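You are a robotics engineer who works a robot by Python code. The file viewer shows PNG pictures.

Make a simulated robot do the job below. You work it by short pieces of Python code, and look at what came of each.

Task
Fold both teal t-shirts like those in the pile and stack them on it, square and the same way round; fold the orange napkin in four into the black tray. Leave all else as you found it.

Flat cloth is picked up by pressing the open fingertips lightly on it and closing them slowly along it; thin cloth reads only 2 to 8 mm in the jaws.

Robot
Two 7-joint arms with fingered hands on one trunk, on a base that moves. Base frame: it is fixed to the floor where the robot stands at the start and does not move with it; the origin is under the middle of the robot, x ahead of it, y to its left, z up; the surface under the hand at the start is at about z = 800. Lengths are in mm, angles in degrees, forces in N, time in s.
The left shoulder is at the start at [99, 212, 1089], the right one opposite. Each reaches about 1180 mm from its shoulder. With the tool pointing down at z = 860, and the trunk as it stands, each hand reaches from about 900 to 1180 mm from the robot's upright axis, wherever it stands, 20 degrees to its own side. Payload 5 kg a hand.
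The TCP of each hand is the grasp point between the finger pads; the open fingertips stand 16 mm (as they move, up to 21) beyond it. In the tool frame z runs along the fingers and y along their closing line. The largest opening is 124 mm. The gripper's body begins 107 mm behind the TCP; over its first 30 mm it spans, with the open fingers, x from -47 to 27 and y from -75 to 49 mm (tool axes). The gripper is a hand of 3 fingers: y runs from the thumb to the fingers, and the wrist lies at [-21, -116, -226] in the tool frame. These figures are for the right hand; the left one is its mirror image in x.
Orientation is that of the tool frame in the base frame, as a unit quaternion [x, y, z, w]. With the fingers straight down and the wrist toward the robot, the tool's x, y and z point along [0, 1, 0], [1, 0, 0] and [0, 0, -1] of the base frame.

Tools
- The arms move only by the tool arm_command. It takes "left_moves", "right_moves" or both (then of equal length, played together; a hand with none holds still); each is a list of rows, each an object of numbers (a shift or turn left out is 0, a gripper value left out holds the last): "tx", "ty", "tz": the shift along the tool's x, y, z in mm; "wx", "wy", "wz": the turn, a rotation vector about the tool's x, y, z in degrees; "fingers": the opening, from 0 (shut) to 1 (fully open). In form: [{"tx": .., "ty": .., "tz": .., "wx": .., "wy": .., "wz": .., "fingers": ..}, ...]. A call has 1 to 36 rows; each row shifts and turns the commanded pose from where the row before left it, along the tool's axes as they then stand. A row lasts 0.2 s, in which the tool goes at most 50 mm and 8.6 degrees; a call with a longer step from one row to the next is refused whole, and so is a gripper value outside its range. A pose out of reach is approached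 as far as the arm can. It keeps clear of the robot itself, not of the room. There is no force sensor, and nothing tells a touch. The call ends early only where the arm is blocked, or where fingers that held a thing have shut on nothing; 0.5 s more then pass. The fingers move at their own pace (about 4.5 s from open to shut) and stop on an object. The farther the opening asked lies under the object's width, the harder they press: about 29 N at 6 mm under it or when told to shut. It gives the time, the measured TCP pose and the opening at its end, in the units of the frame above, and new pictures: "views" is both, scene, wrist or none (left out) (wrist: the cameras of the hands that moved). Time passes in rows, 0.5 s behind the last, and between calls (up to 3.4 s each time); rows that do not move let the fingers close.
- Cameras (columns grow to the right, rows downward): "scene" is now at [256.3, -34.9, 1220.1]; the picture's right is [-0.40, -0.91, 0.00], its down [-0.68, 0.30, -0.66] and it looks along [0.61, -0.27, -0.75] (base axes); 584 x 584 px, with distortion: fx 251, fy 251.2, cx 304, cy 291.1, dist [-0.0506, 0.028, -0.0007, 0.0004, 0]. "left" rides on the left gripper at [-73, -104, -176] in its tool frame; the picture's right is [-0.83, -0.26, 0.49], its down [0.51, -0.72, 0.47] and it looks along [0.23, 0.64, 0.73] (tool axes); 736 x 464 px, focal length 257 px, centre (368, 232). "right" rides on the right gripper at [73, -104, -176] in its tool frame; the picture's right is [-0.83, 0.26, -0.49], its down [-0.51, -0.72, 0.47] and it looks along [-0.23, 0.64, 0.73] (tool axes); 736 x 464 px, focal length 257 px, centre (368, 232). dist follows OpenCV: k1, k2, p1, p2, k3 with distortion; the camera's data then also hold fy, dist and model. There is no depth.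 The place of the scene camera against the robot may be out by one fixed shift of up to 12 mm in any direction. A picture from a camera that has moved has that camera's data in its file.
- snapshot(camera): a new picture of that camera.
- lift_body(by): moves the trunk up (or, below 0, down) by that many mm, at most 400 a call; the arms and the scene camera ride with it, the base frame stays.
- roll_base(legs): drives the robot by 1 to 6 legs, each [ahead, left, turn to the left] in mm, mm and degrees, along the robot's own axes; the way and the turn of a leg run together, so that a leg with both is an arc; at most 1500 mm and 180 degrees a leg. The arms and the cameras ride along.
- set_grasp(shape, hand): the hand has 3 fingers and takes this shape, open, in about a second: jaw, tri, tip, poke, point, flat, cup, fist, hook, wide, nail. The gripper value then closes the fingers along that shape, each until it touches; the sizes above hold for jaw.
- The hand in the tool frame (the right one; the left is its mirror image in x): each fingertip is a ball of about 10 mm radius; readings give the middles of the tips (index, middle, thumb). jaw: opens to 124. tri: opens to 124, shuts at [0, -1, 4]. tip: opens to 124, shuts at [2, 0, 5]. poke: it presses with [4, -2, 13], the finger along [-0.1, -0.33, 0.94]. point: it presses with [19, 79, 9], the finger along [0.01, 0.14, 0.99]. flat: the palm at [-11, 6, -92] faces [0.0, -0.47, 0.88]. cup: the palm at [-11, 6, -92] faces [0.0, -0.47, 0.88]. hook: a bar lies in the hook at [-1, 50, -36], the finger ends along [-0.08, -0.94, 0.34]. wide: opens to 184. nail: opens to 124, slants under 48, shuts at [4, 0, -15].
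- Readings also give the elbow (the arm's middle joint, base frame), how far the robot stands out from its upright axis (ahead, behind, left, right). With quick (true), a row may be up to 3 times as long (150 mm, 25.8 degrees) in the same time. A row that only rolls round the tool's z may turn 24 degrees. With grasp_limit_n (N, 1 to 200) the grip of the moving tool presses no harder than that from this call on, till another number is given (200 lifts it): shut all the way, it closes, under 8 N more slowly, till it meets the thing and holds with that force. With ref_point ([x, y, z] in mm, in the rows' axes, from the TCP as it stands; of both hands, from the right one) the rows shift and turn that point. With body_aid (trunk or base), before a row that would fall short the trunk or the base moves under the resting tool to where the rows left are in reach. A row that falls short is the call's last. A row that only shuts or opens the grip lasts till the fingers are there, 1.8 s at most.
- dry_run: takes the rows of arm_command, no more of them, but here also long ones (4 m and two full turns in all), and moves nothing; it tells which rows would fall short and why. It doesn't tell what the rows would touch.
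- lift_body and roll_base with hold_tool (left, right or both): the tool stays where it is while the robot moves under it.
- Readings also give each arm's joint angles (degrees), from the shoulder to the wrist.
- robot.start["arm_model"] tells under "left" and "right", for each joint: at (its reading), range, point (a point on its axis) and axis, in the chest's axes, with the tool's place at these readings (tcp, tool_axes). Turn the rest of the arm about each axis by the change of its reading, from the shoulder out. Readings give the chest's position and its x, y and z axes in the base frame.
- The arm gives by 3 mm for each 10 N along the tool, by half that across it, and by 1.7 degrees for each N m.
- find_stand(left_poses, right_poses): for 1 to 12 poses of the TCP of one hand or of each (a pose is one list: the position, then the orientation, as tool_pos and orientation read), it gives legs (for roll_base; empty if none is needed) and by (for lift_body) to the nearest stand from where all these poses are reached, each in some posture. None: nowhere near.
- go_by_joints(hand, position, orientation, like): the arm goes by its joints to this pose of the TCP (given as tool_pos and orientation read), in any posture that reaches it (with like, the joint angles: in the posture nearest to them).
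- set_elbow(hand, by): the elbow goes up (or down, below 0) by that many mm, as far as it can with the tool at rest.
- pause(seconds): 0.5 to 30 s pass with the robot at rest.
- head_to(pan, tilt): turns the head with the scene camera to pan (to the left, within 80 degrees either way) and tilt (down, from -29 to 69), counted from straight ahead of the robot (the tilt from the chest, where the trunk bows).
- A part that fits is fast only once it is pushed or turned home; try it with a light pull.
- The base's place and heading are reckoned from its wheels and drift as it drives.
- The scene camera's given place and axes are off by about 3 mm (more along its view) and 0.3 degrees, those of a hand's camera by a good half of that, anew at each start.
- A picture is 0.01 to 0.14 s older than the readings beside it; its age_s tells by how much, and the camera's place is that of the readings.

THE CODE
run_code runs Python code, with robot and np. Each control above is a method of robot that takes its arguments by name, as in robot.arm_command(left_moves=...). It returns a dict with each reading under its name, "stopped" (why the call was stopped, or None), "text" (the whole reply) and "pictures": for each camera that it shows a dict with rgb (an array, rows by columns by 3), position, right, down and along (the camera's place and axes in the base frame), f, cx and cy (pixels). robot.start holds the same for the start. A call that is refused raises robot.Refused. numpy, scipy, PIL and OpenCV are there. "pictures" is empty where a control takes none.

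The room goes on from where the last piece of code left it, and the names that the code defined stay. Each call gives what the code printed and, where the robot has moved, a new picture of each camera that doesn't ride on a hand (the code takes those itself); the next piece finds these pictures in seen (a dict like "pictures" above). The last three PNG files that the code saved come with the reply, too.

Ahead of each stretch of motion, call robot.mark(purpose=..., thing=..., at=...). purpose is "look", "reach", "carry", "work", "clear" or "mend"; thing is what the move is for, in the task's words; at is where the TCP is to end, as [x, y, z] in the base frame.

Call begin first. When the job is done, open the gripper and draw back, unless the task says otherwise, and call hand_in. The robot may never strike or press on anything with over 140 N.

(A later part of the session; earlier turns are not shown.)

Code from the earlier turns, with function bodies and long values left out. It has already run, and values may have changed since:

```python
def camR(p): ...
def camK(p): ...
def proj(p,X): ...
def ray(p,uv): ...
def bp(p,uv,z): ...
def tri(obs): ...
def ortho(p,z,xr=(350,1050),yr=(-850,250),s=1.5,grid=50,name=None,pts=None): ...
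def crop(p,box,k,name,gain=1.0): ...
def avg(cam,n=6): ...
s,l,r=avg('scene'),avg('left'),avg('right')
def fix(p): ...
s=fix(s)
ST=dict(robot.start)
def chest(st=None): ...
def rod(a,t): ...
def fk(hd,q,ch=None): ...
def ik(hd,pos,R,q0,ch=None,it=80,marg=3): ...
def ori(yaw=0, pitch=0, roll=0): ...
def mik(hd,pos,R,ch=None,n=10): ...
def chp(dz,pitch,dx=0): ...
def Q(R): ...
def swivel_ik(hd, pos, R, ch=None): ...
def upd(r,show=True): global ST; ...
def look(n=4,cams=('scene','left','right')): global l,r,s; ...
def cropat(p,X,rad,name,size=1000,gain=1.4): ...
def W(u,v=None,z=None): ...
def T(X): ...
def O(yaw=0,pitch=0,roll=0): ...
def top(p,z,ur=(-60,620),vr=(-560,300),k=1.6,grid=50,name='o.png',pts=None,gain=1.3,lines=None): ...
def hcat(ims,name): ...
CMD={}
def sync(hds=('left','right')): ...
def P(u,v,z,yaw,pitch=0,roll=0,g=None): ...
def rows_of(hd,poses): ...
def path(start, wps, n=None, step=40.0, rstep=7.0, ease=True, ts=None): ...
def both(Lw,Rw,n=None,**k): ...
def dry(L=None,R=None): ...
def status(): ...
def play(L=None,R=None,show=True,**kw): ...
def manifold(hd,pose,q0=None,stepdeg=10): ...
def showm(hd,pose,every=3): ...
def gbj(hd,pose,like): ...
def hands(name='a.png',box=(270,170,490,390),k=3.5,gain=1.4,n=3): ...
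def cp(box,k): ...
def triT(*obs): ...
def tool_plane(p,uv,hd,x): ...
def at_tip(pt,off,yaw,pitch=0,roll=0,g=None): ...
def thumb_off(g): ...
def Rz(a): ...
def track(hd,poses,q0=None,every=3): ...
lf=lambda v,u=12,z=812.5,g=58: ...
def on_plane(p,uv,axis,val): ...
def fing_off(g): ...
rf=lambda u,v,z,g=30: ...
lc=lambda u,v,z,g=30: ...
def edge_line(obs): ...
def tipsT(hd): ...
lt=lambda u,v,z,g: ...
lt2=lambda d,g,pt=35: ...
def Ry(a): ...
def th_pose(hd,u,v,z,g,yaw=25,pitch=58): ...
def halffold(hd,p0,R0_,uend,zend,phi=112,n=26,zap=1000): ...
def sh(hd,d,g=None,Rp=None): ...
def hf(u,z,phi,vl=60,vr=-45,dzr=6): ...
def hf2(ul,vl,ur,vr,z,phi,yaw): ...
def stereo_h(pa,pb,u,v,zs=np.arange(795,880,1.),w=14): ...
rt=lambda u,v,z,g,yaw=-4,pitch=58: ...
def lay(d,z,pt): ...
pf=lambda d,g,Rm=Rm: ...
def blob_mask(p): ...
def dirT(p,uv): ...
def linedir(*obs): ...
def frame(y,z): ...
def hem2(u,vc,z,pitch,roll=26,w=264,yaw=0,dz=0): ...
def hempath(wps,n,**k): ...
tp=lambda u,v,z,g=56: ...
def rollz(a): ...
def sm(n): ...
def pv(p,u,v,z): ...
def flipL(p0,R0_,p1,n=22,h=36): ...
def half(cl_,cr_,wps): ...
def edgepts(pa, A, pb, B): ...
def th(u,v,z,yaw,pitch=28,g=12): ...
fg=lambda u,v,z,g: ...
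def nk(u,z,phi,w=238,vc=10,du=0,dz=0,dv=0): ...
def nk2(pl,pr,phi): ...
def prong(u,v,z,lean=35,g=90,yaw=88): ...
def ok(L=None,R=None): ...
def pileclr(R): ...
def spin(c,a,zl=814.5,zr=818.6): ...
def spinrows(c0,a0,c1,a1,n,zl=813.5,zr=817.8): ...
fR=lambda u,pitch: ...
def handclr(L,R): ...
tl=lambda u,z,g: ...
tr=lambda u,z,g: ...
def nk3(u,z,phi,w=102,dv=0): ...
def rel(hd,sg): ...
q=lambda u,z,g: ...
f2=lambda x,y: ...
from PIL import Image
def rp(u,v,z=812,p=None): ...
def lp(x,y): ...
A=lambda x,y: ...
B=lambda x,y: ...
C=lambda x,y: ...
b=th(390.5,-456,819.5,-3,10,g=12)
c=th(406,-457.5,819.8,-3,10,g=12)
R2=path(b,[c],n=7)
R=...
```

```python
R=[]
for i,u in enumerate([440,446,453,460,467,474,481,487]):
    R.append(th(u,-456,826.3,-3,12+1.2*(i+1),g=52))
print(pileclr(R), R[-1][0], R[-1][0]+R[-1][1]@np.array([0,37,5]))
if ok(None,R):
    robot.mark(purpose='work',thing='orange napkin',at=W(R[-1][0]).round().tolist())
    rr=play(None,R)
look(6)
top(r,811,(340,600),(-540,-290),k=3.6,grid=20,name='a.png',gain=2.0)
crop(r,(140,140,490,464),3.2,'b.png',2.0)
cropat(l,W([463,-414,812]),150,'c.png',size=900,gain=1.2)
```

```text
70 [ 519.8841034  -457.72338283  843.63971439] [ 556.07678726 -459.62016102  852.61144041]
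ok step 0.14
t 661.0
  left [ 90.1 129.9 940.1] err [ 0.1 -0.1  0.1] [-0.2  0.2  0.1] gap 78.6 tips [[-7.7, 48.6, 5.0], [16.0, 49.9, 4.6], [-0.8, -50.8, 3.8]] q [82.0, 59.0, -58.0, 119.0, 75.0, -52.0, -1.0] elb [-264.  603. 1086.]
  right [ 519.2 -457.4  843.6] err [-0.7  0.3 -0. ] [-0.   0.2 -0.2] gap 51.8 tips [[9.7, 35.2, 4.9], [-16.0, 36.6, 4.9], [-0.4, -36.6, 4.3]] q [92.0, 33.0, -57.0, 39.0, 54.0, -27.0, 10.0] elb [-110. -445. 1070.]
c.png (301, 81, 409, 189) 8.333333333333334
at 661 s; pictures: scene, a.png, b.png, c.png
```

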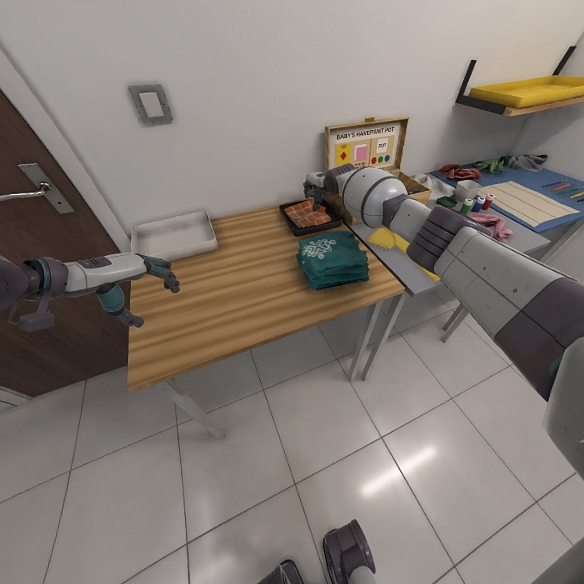

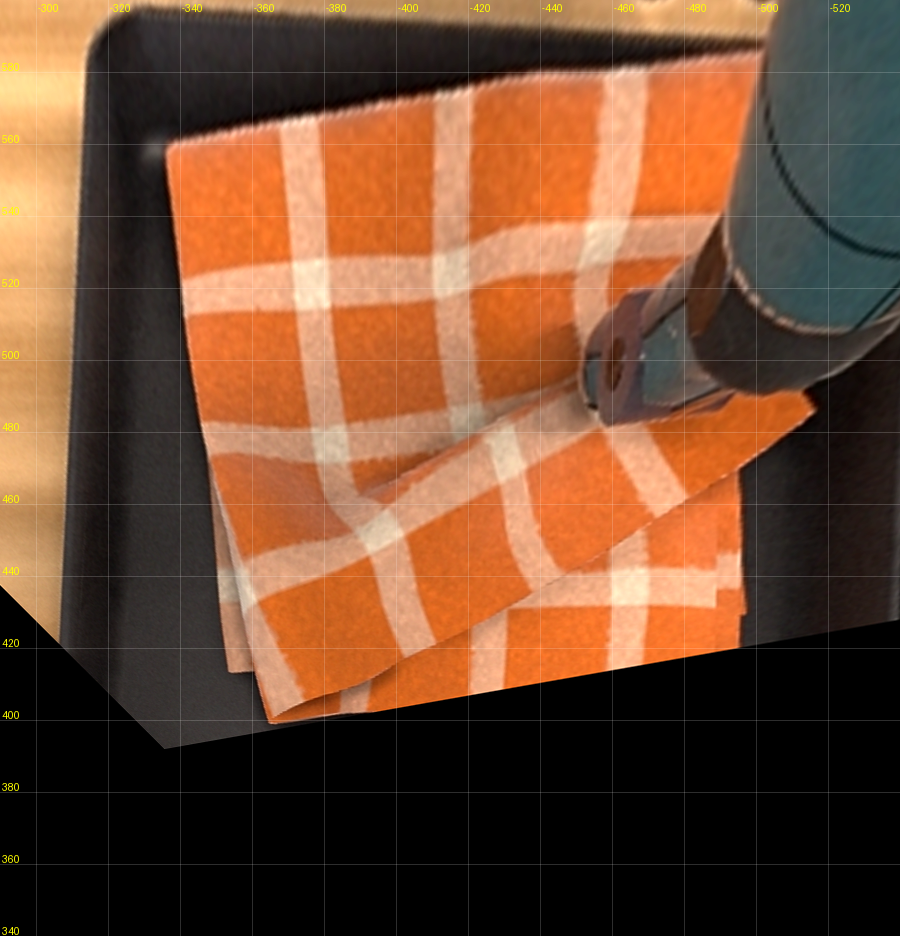

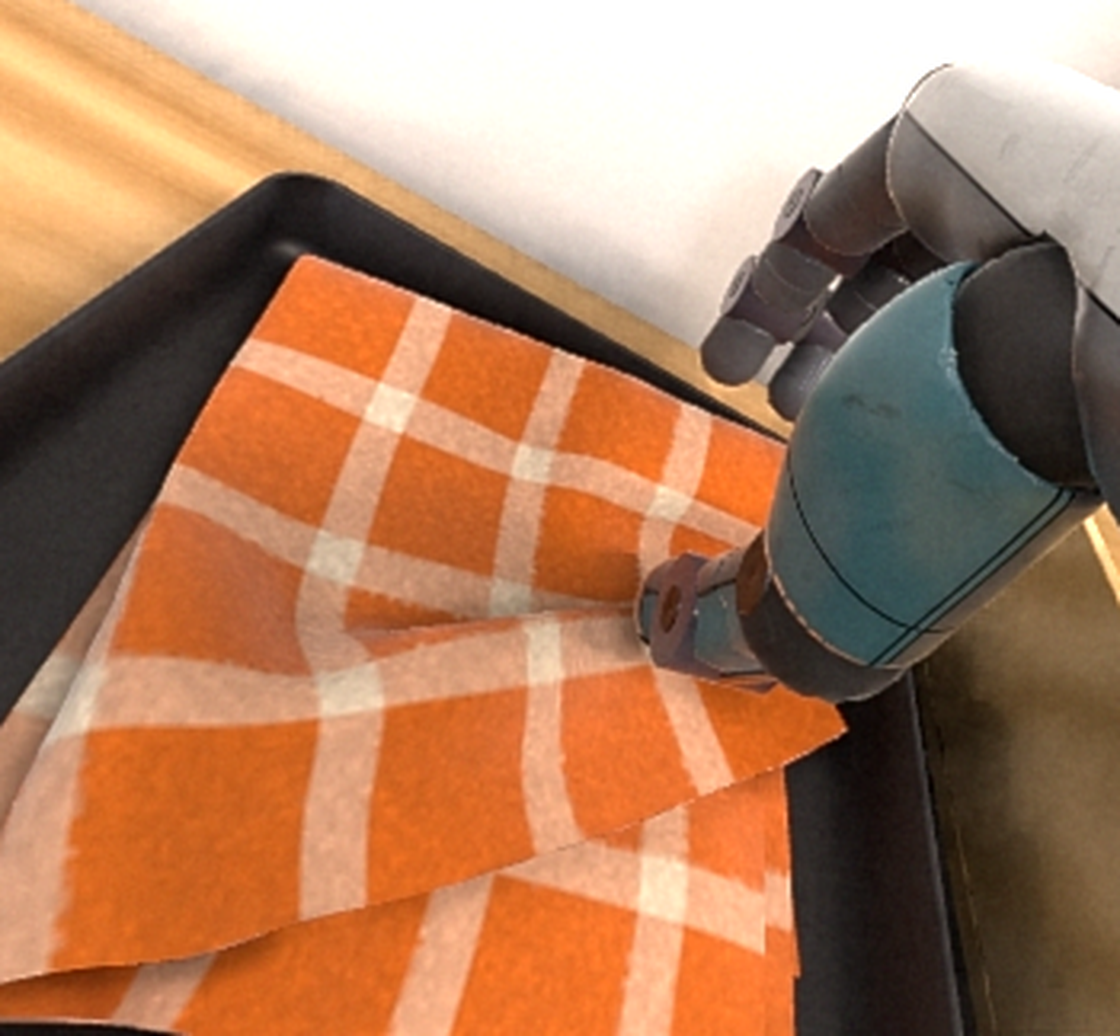

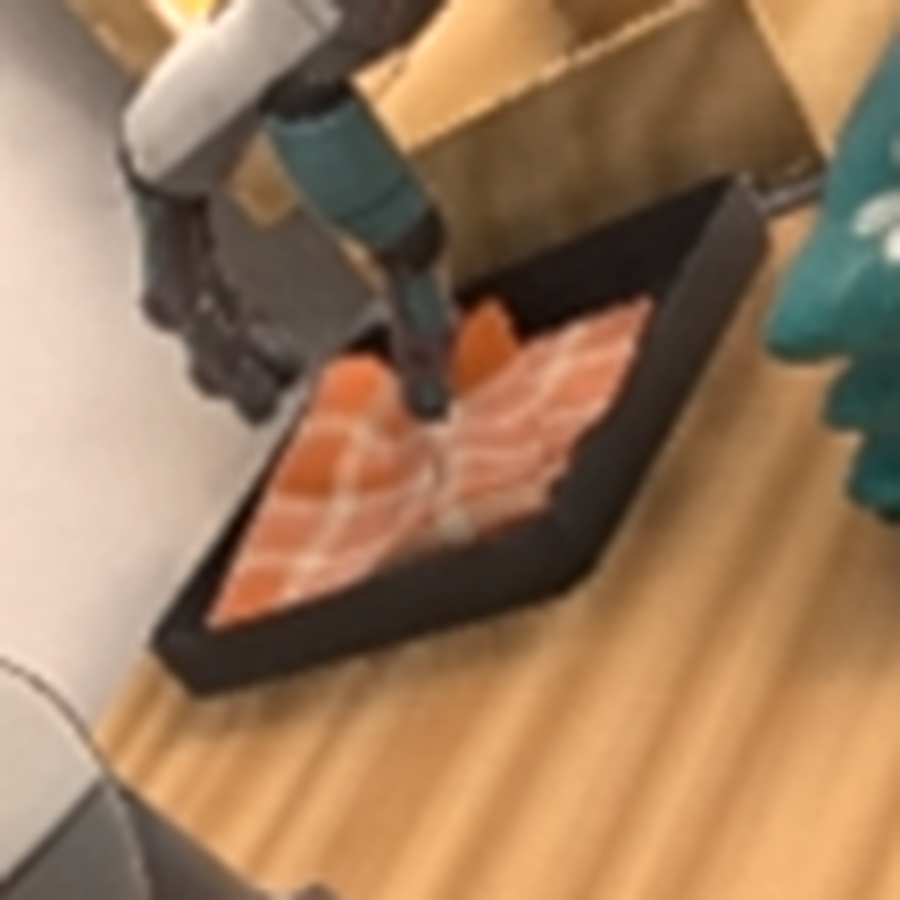

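```python
R=[]
us=[481,474,467,460,453,446,440,435]
for i,u in enumerate(us):
    R.append(th(u,-456,826.1,-3,20.4-1.2*i,g=52))
print(pileclr(R))
if ok(None,R):
    robot.mark(purpose='mend',thing='orange napkin',at=W(R[-1][0]).round().tolist())
    rr=play(None,R)
look(6)
top(r,811,(340,600),(-540,-290),k=3.6,grid=20,name='a.png',gain=2.0)
crop(r,(140,140,490,464),3.2,'b.png',2.0)
cropat(l,W([463,-414,812]),150,'c.png',size=900,gain=1.2)
```

```text
70
ok step 0.14
t 663.0
  left [ 90.1 130.1 939.9] err [ 0.1  0.1 -0.1] [-0.2  0.2  0.1] gap 78.6 tips [[-7.7, 48.6, 5.0], [16.0, 49.9, 4.6], [-0.8, -50.8, 3.8]] q [82.0, 59.0, -58.0, 119.0, 75.0, -52.0, -1.0] elb [-264.  603. 1086.]
  right [ 469.7 -457.3  837. ] err [-0.6  0.5 -0.7] [ 0.1  0.  -0.1] gap 51.7 tips [[9.7, 35.2, 4.9], [-16.0, 36.6, 4.9], [-0.4, -36.6, 4.3]] q [91.0, 37.0, -57.0, 48.0, 54.0, -39.0, 13.0] elb [-133. -479. 1070.]
c.png (301, 81, 409, 189) 8.333333333333334
at 663 s; pictures: scene, a.png, b.png, c.png
```

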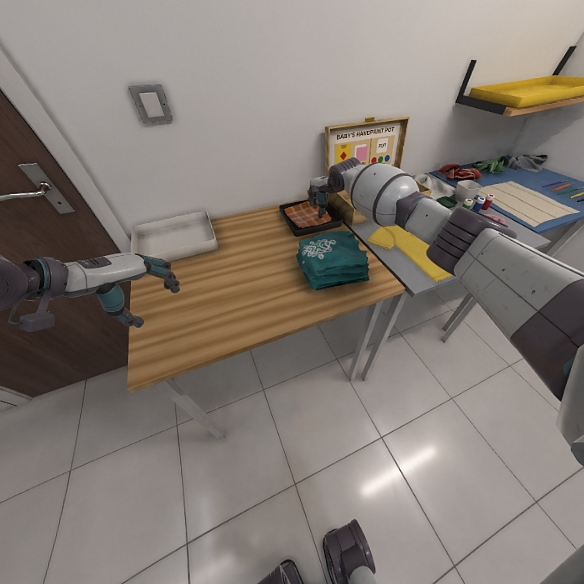

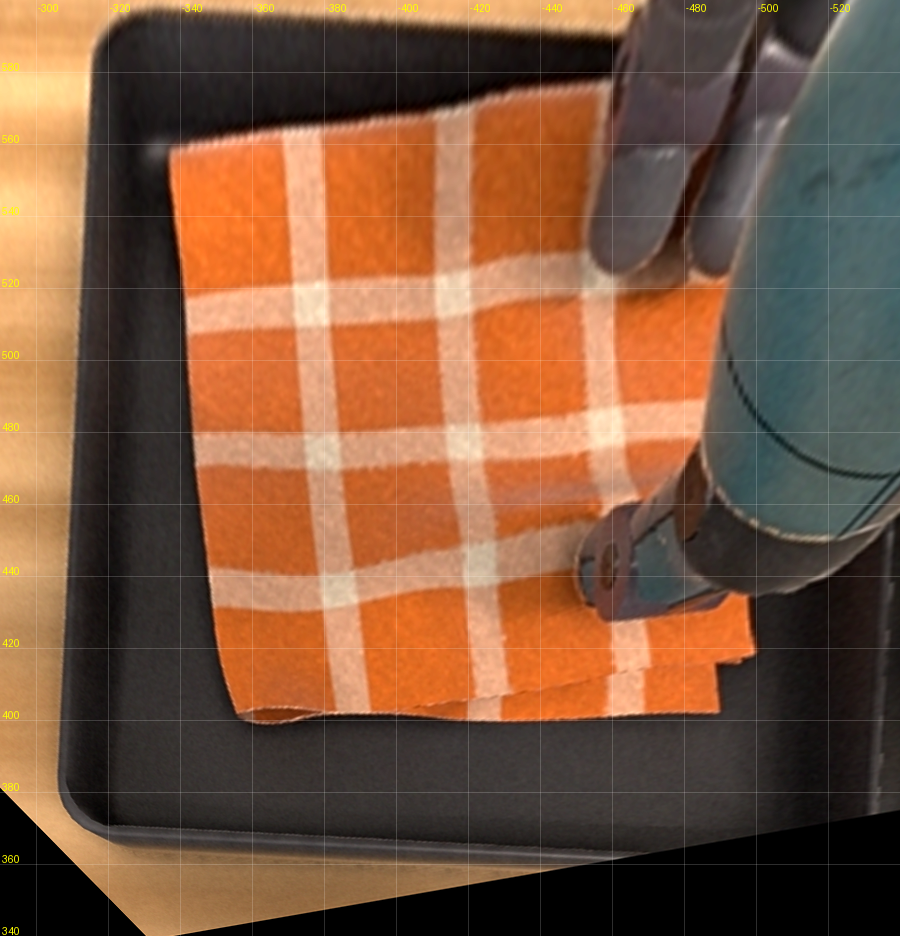

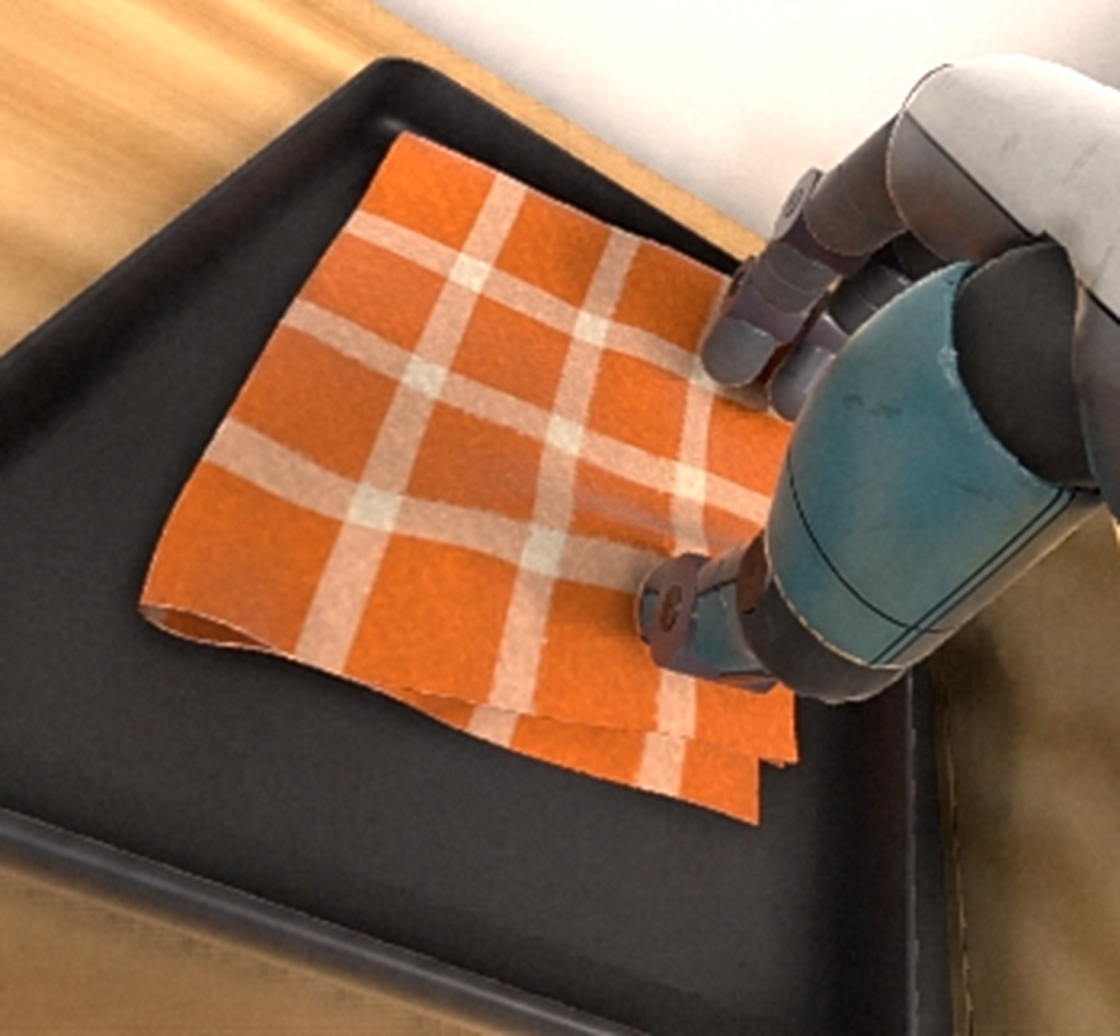

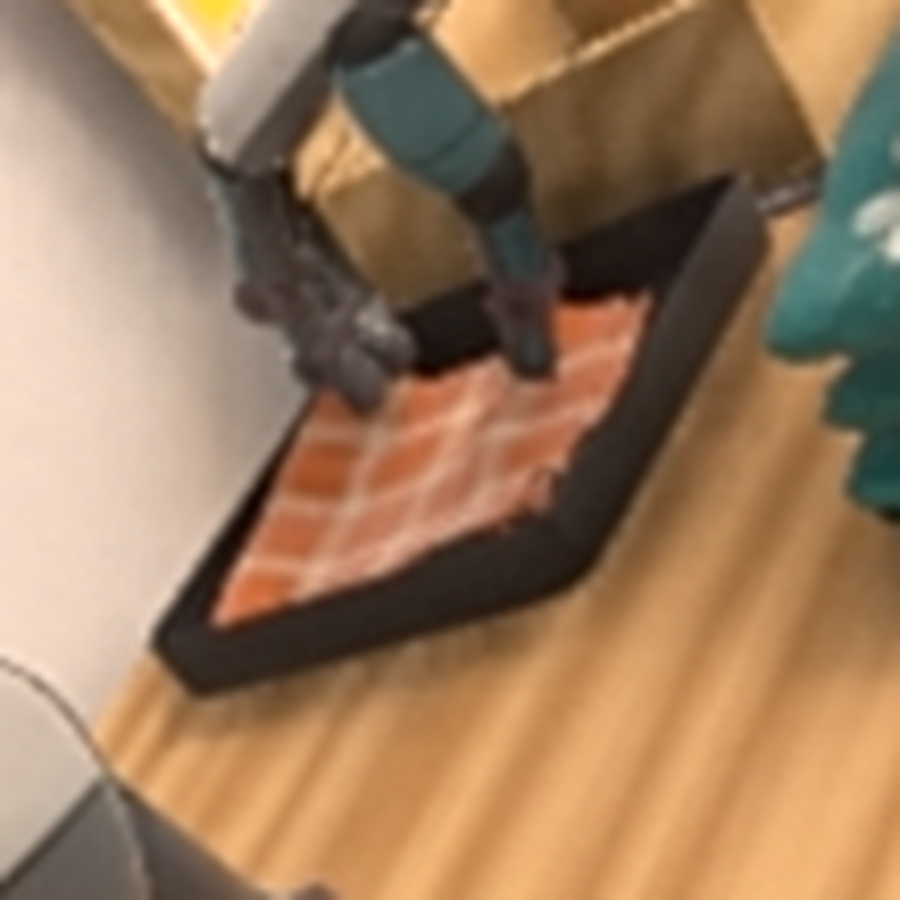

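```python
d=th(434,-456,820.8,-3,12,g=52); e=th(420,-454,820.8,-3,12,g=52)
R=[th(434.5,-456,823,-3,12,g=52),d,d]+path(d,[e],n=5)
pa,Ra,_=e
b=(pa+[0,0,16],Ra,56)
f=P(395,-470,930,0,8,g=110)
Rl=[(pa+[0,0,3],Ra,52),(pa+[0,0,8],Ra,52),b]+path(b,[f],n=5)
print(pileclr(R+Rl))
if ok(None,R+Rl):
    robot.mark(purpose='work',thing='orange napkin',at=W(e[0]).round().tolist())
    rr=play(None,R)
    if not rr['stopped']:
        robot.mark(purpose='clear',thing='orange napkin',at=W(f[0]).round().tolist())
        rr=play(None,Rl)
look(8)
top(r,811,(340,600),(-540,-290),k=3.6,grid=20,name='a.png',gain=2.0)
cropat(r,W([463,-414,812]),130,'b.png',size=1100,gain=2.0)
cropat(l,W([463,-414,812]),150,'c.png',size=900,gain=1.2)
```

```text
66
ok step 0.57
t 665.0
  left [ 89.9 130.2 940.1] err [-0.1  0.2  0.1] [-0.2  0.2  0.1] gap 78.6 tips [[-7.7, 48.6, 5.0], [16.0, 49.9, 4.6], [-0.8, -50.8, 3.8]] q [82.0, 59.0, -58.0, 119.0, 75.0, -52.0, -1.0] elb [-264.  603. 1086.]
  right [ 455.1 -456.3  834. ] err [-0.2 -0.5  1.6] [-0.1  0.4 -0.1] gap 53.5 tips [[9.7, 35.2, 4.9], [-16.0, 36.6, 4.9], [0.1, -36.5, 3.5]] q [89.0, 40.0, -57.0, 53.0, 52.0, -40.0, 16.0] elb [-146. -493. 1065.]
t 667.2
  left [ 90.2 130.1 939.9] err [ 0.2  0.1 -0.1] [-0.2  0.2  0.1] gap 78.6 tips [[-7.7, 48.6, 5.0], [16.0, 49.9, 4.6], [-0.8, -50.8, 3.8]] q [82.0, 59.0, -58.0, 119.0, 75.0, -52.0, -1.0] elb [-264.  603. 1086.]
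  right [ 394.6 -469.4  929.7] err [-0.4  0.6 -0.3] [ 0.1  0.2 -0.1] gap 108.7 tips [[9.3, 65.2, 5.0], [-15.9, 64.0, 4.4], [-0.1, -66.8, 2.8]] q [92.0, 49.0, -56.0, 68.0, 58.0, -52.0, 16.0] elb [-188. -555. 1103.]
b.png (176, 145, 410, 379) 4.700854700854701
c.png (301, 81, 409, 189) 8.333333333333334
at 667 s; pictures: scene, a.png, b.png, c.png
```

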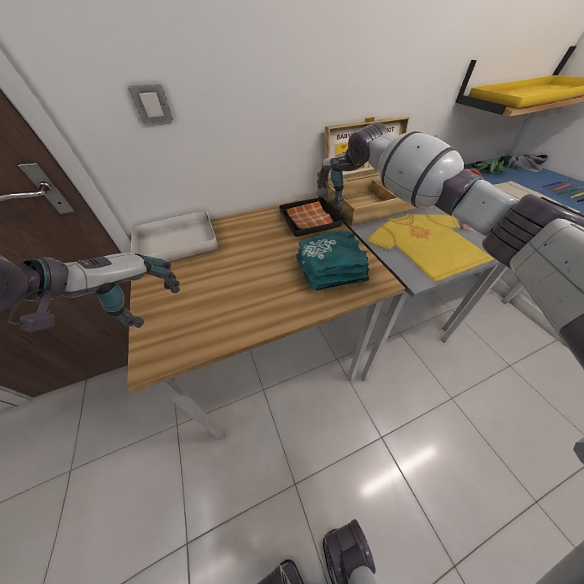

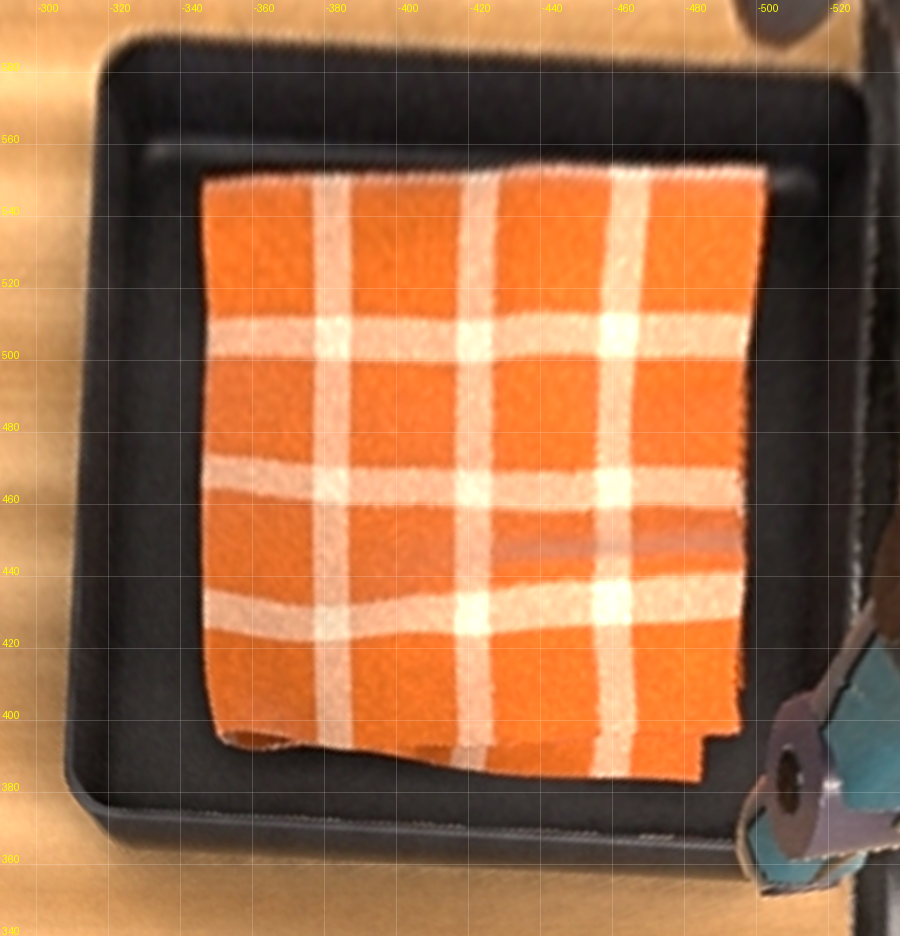

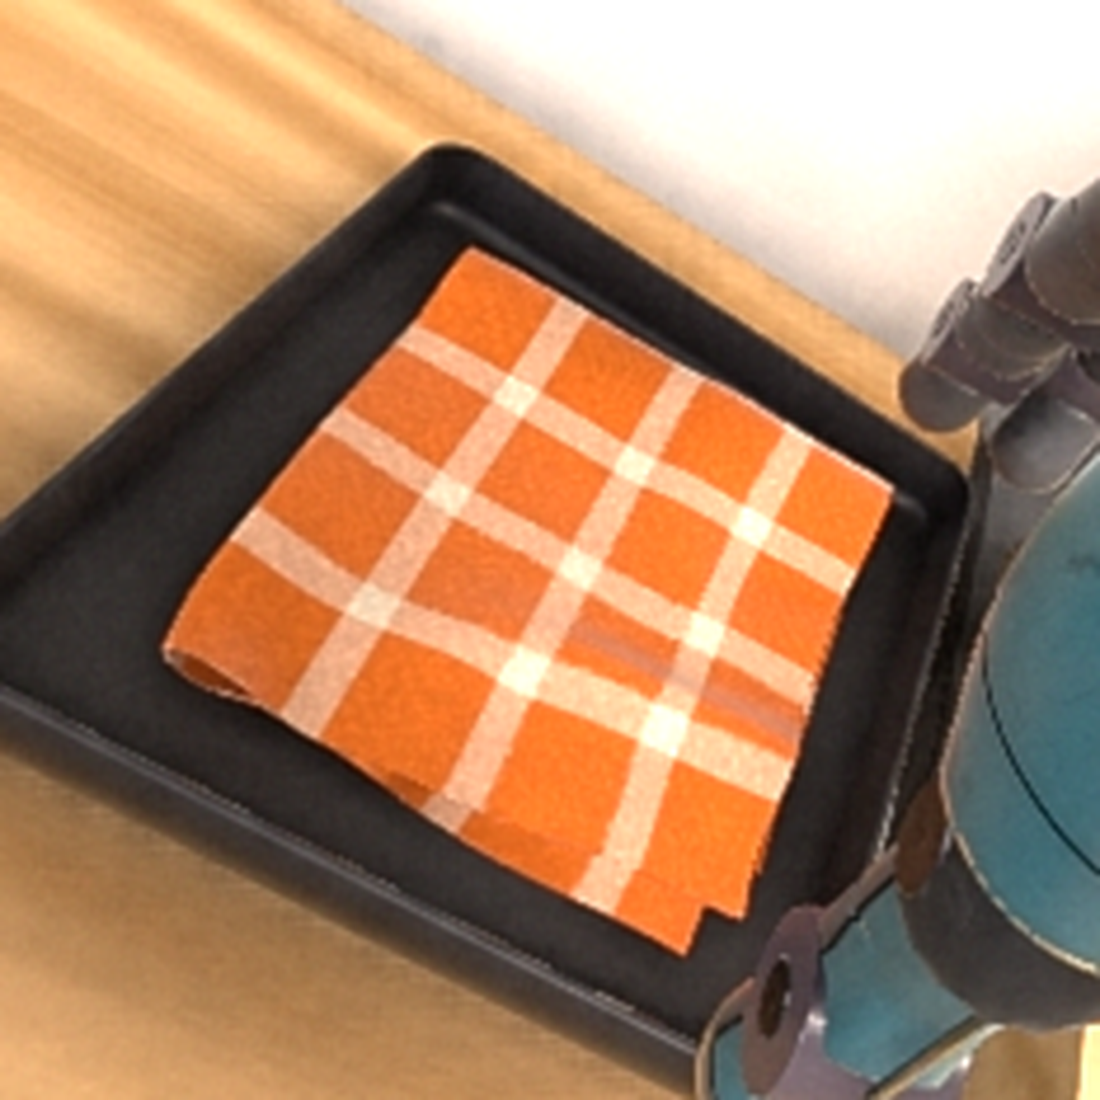

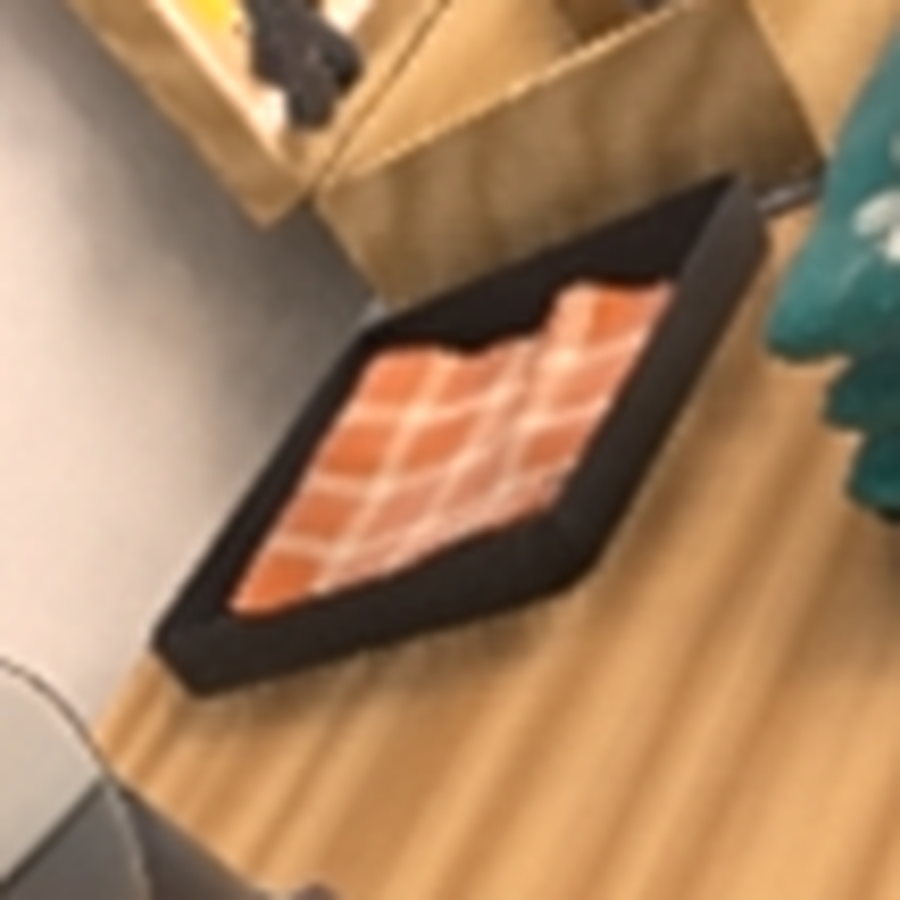

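```python
w=P(340,-440,1000,0,9,g=124); e=P(110,-330,1070,0,10,g=124)
R=path(CMD['right'],[w,e],n=11)
print(pileclr(R))
if ok(None,R):
    robot.mark(purpose='clear',thing='orange napkin',at=W(e[0]).round().tolist())
    rr=play(None,R)
look(8)
Image.fromarray(np.clip(r['rgb']*1.5,0,255).astype(np.uint8)).resize((1472,928),Image.LANCZOS).save('a.png')
cropat(l,W([250,-380,850]),260,'b.png',size=1100,gain=1.3)
Image.fromarray(s['rgb']).resize((1168,1168),Image.LANCZOS).save('c.png')
```

```text
67
ok step 0.81
t 669.9
  left [ 90.4 130.  939.8] err [ 0.4 -0.  -0.2] [-0.2  0.2  0.1] gap 78.6 tips [[-7.7, 48.6, 5.0], [16.0, 49.9, 4.6], [-0.8, -50.8, 3.8]] q [82.0, 59.0, -58.0, 119.0, 75.0, -52.0, -1.0] elb [-264.  603. 1085.]
  right [ 110.4 -329.8 1069.8] err [ 0.4  0.2 -0.2] [0.1 0.1 0.1] gap 122.9 tips [[8.8, 68.5, 5.8], [-16.2, 71.1, 5.0], [-0.4, -72.2, 2.7]] q [89.0, 73.0, -52.0, 127.0, 54.0, -73.0, 52.0] elb [-341. -662. 1173.]
b.png (292, -9, 522, 220) 4.782608695652174
at 670 s; pictures: scene, a.png, b.png, c.png
```

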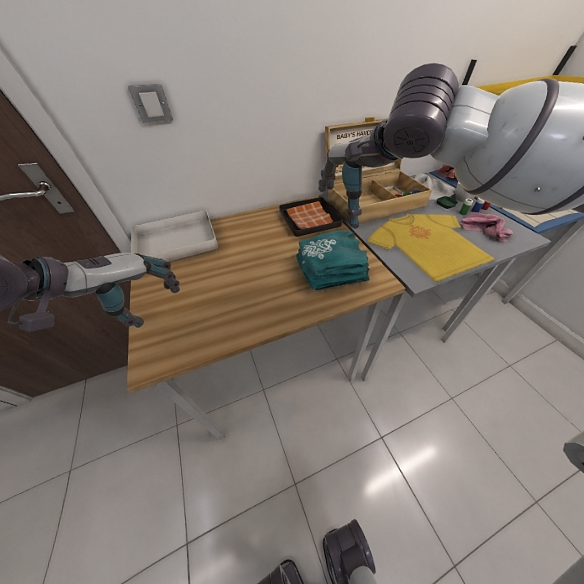

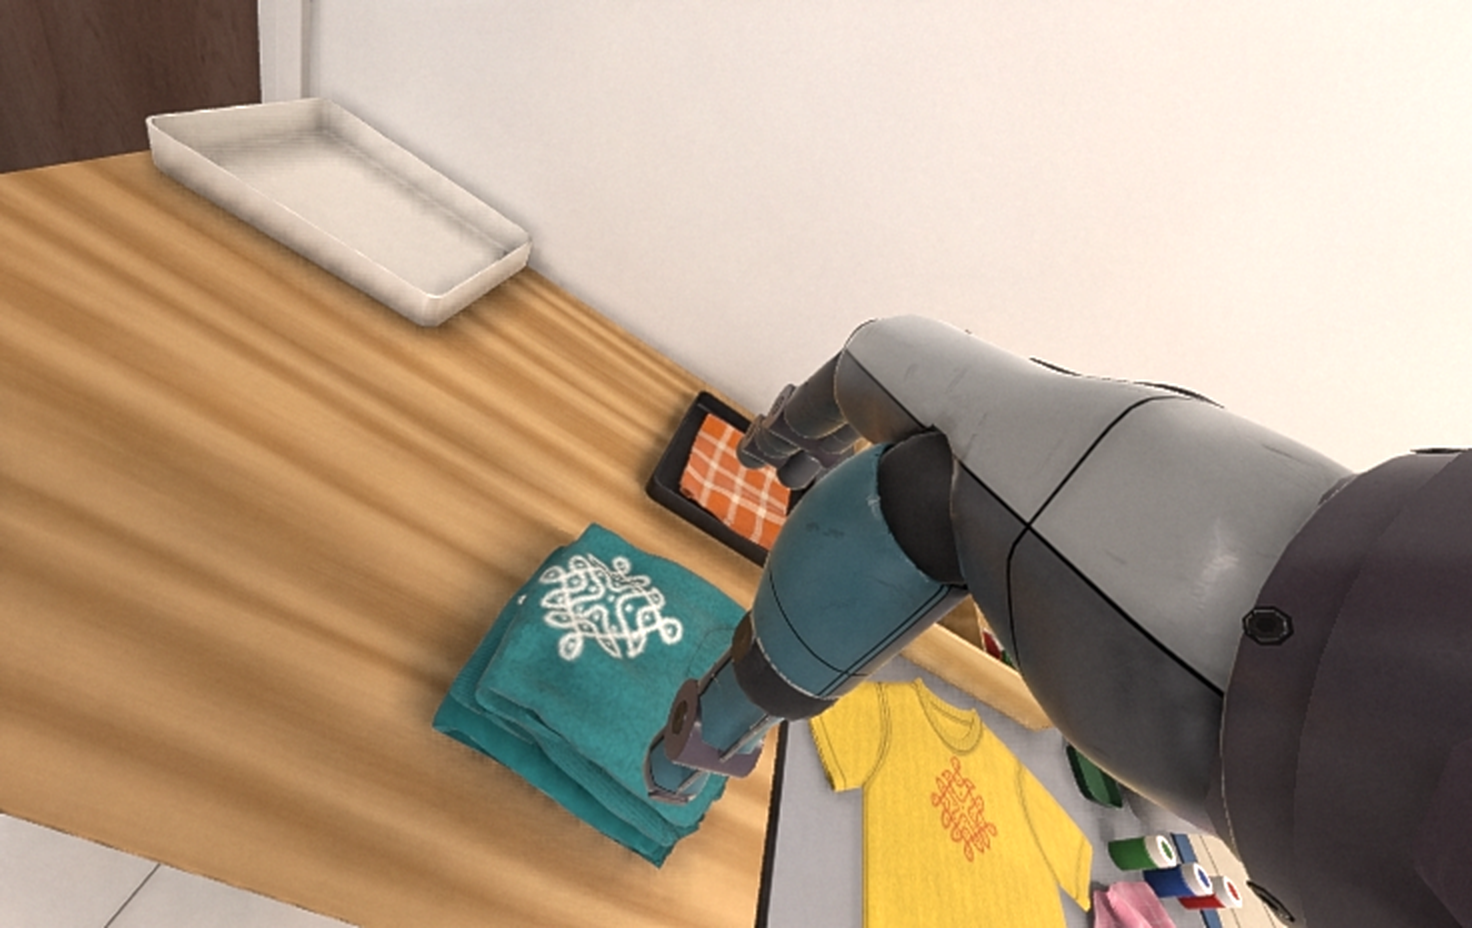

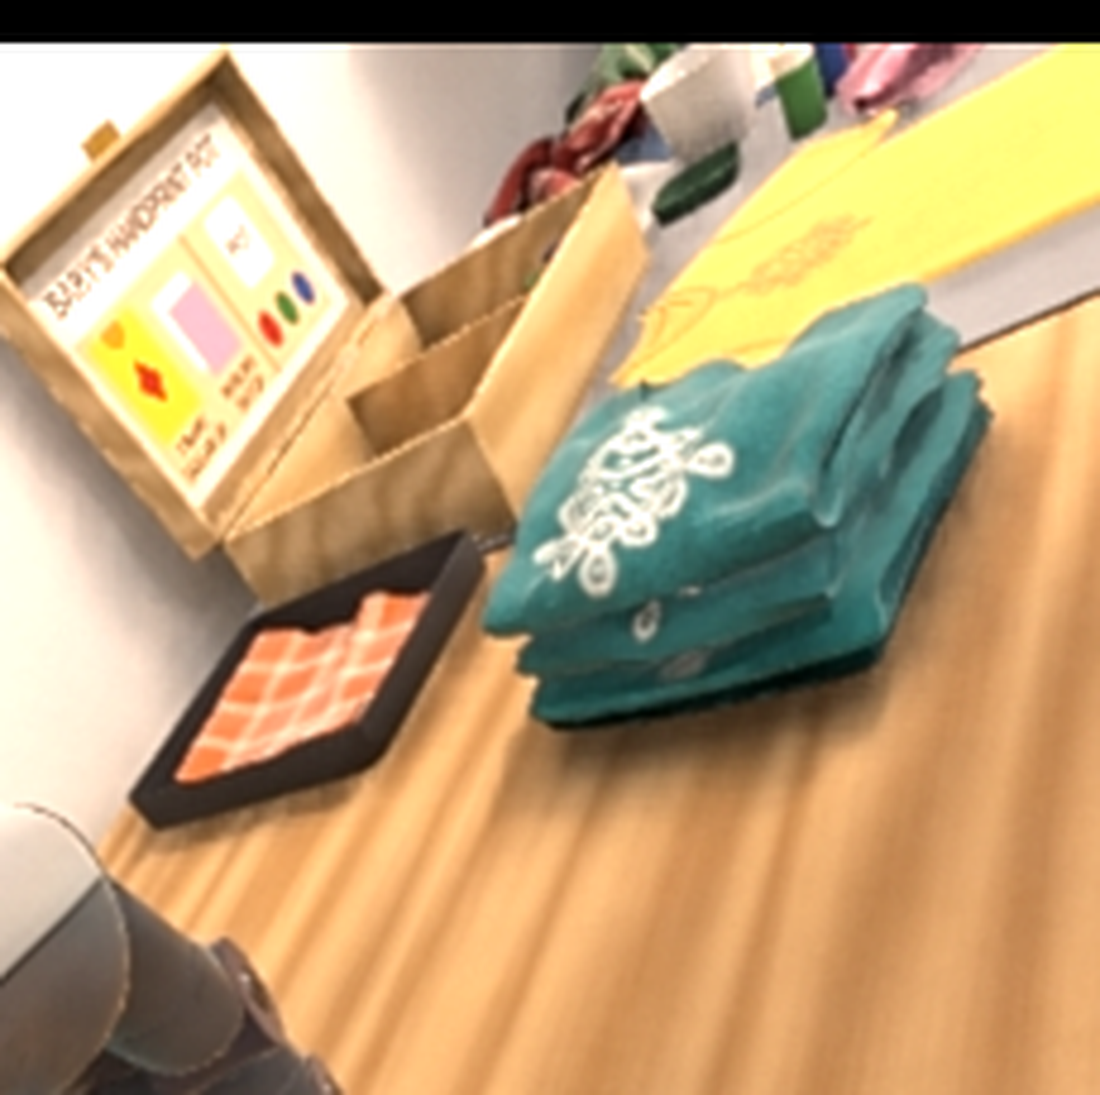

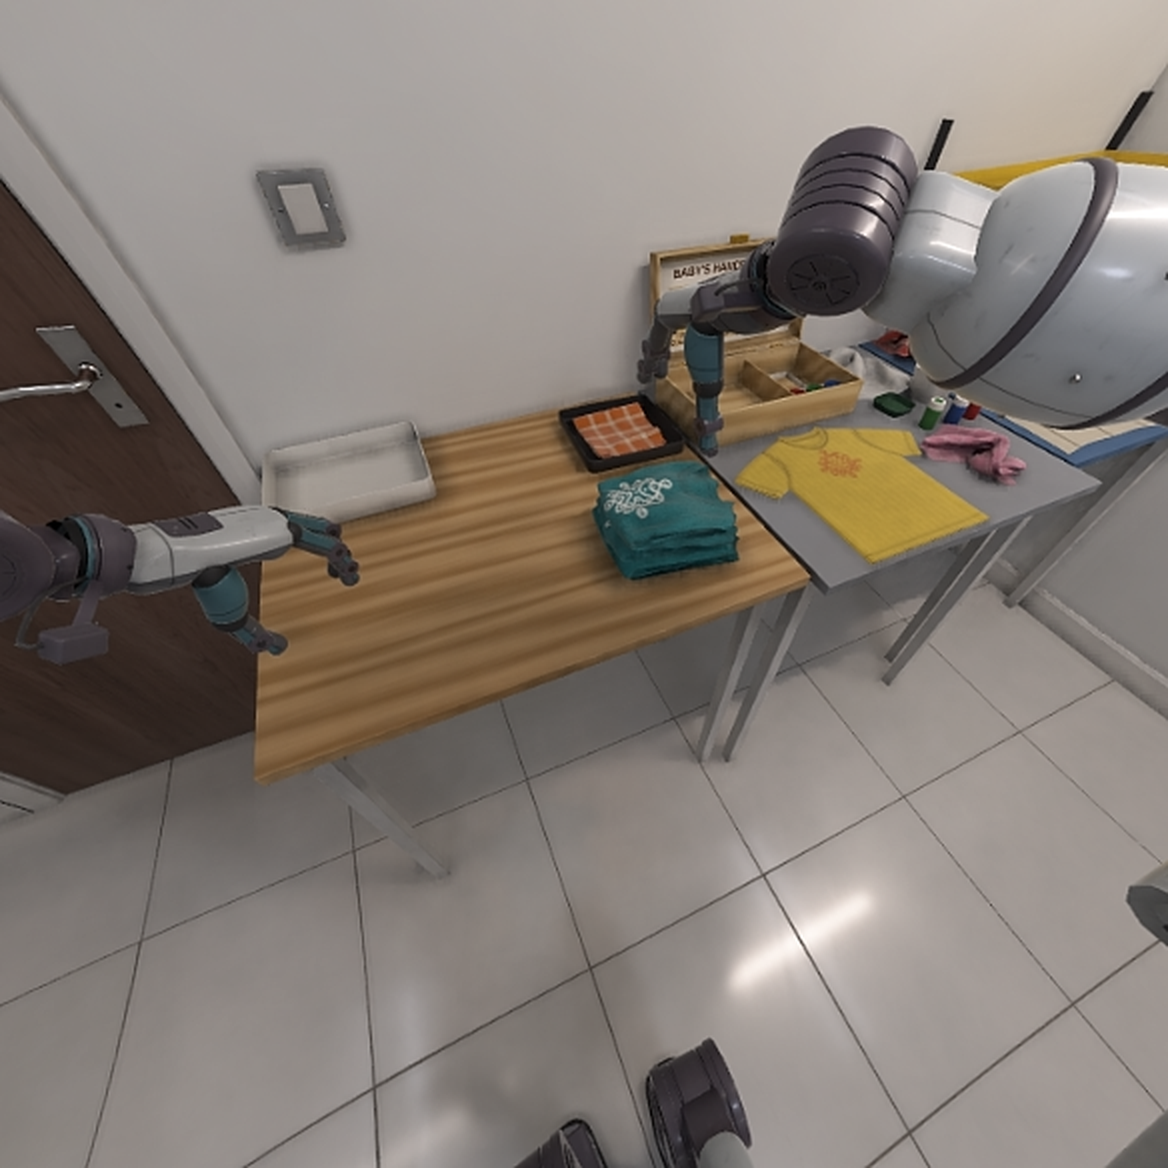

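Request:
hand_in()

```text
Handed in.
```

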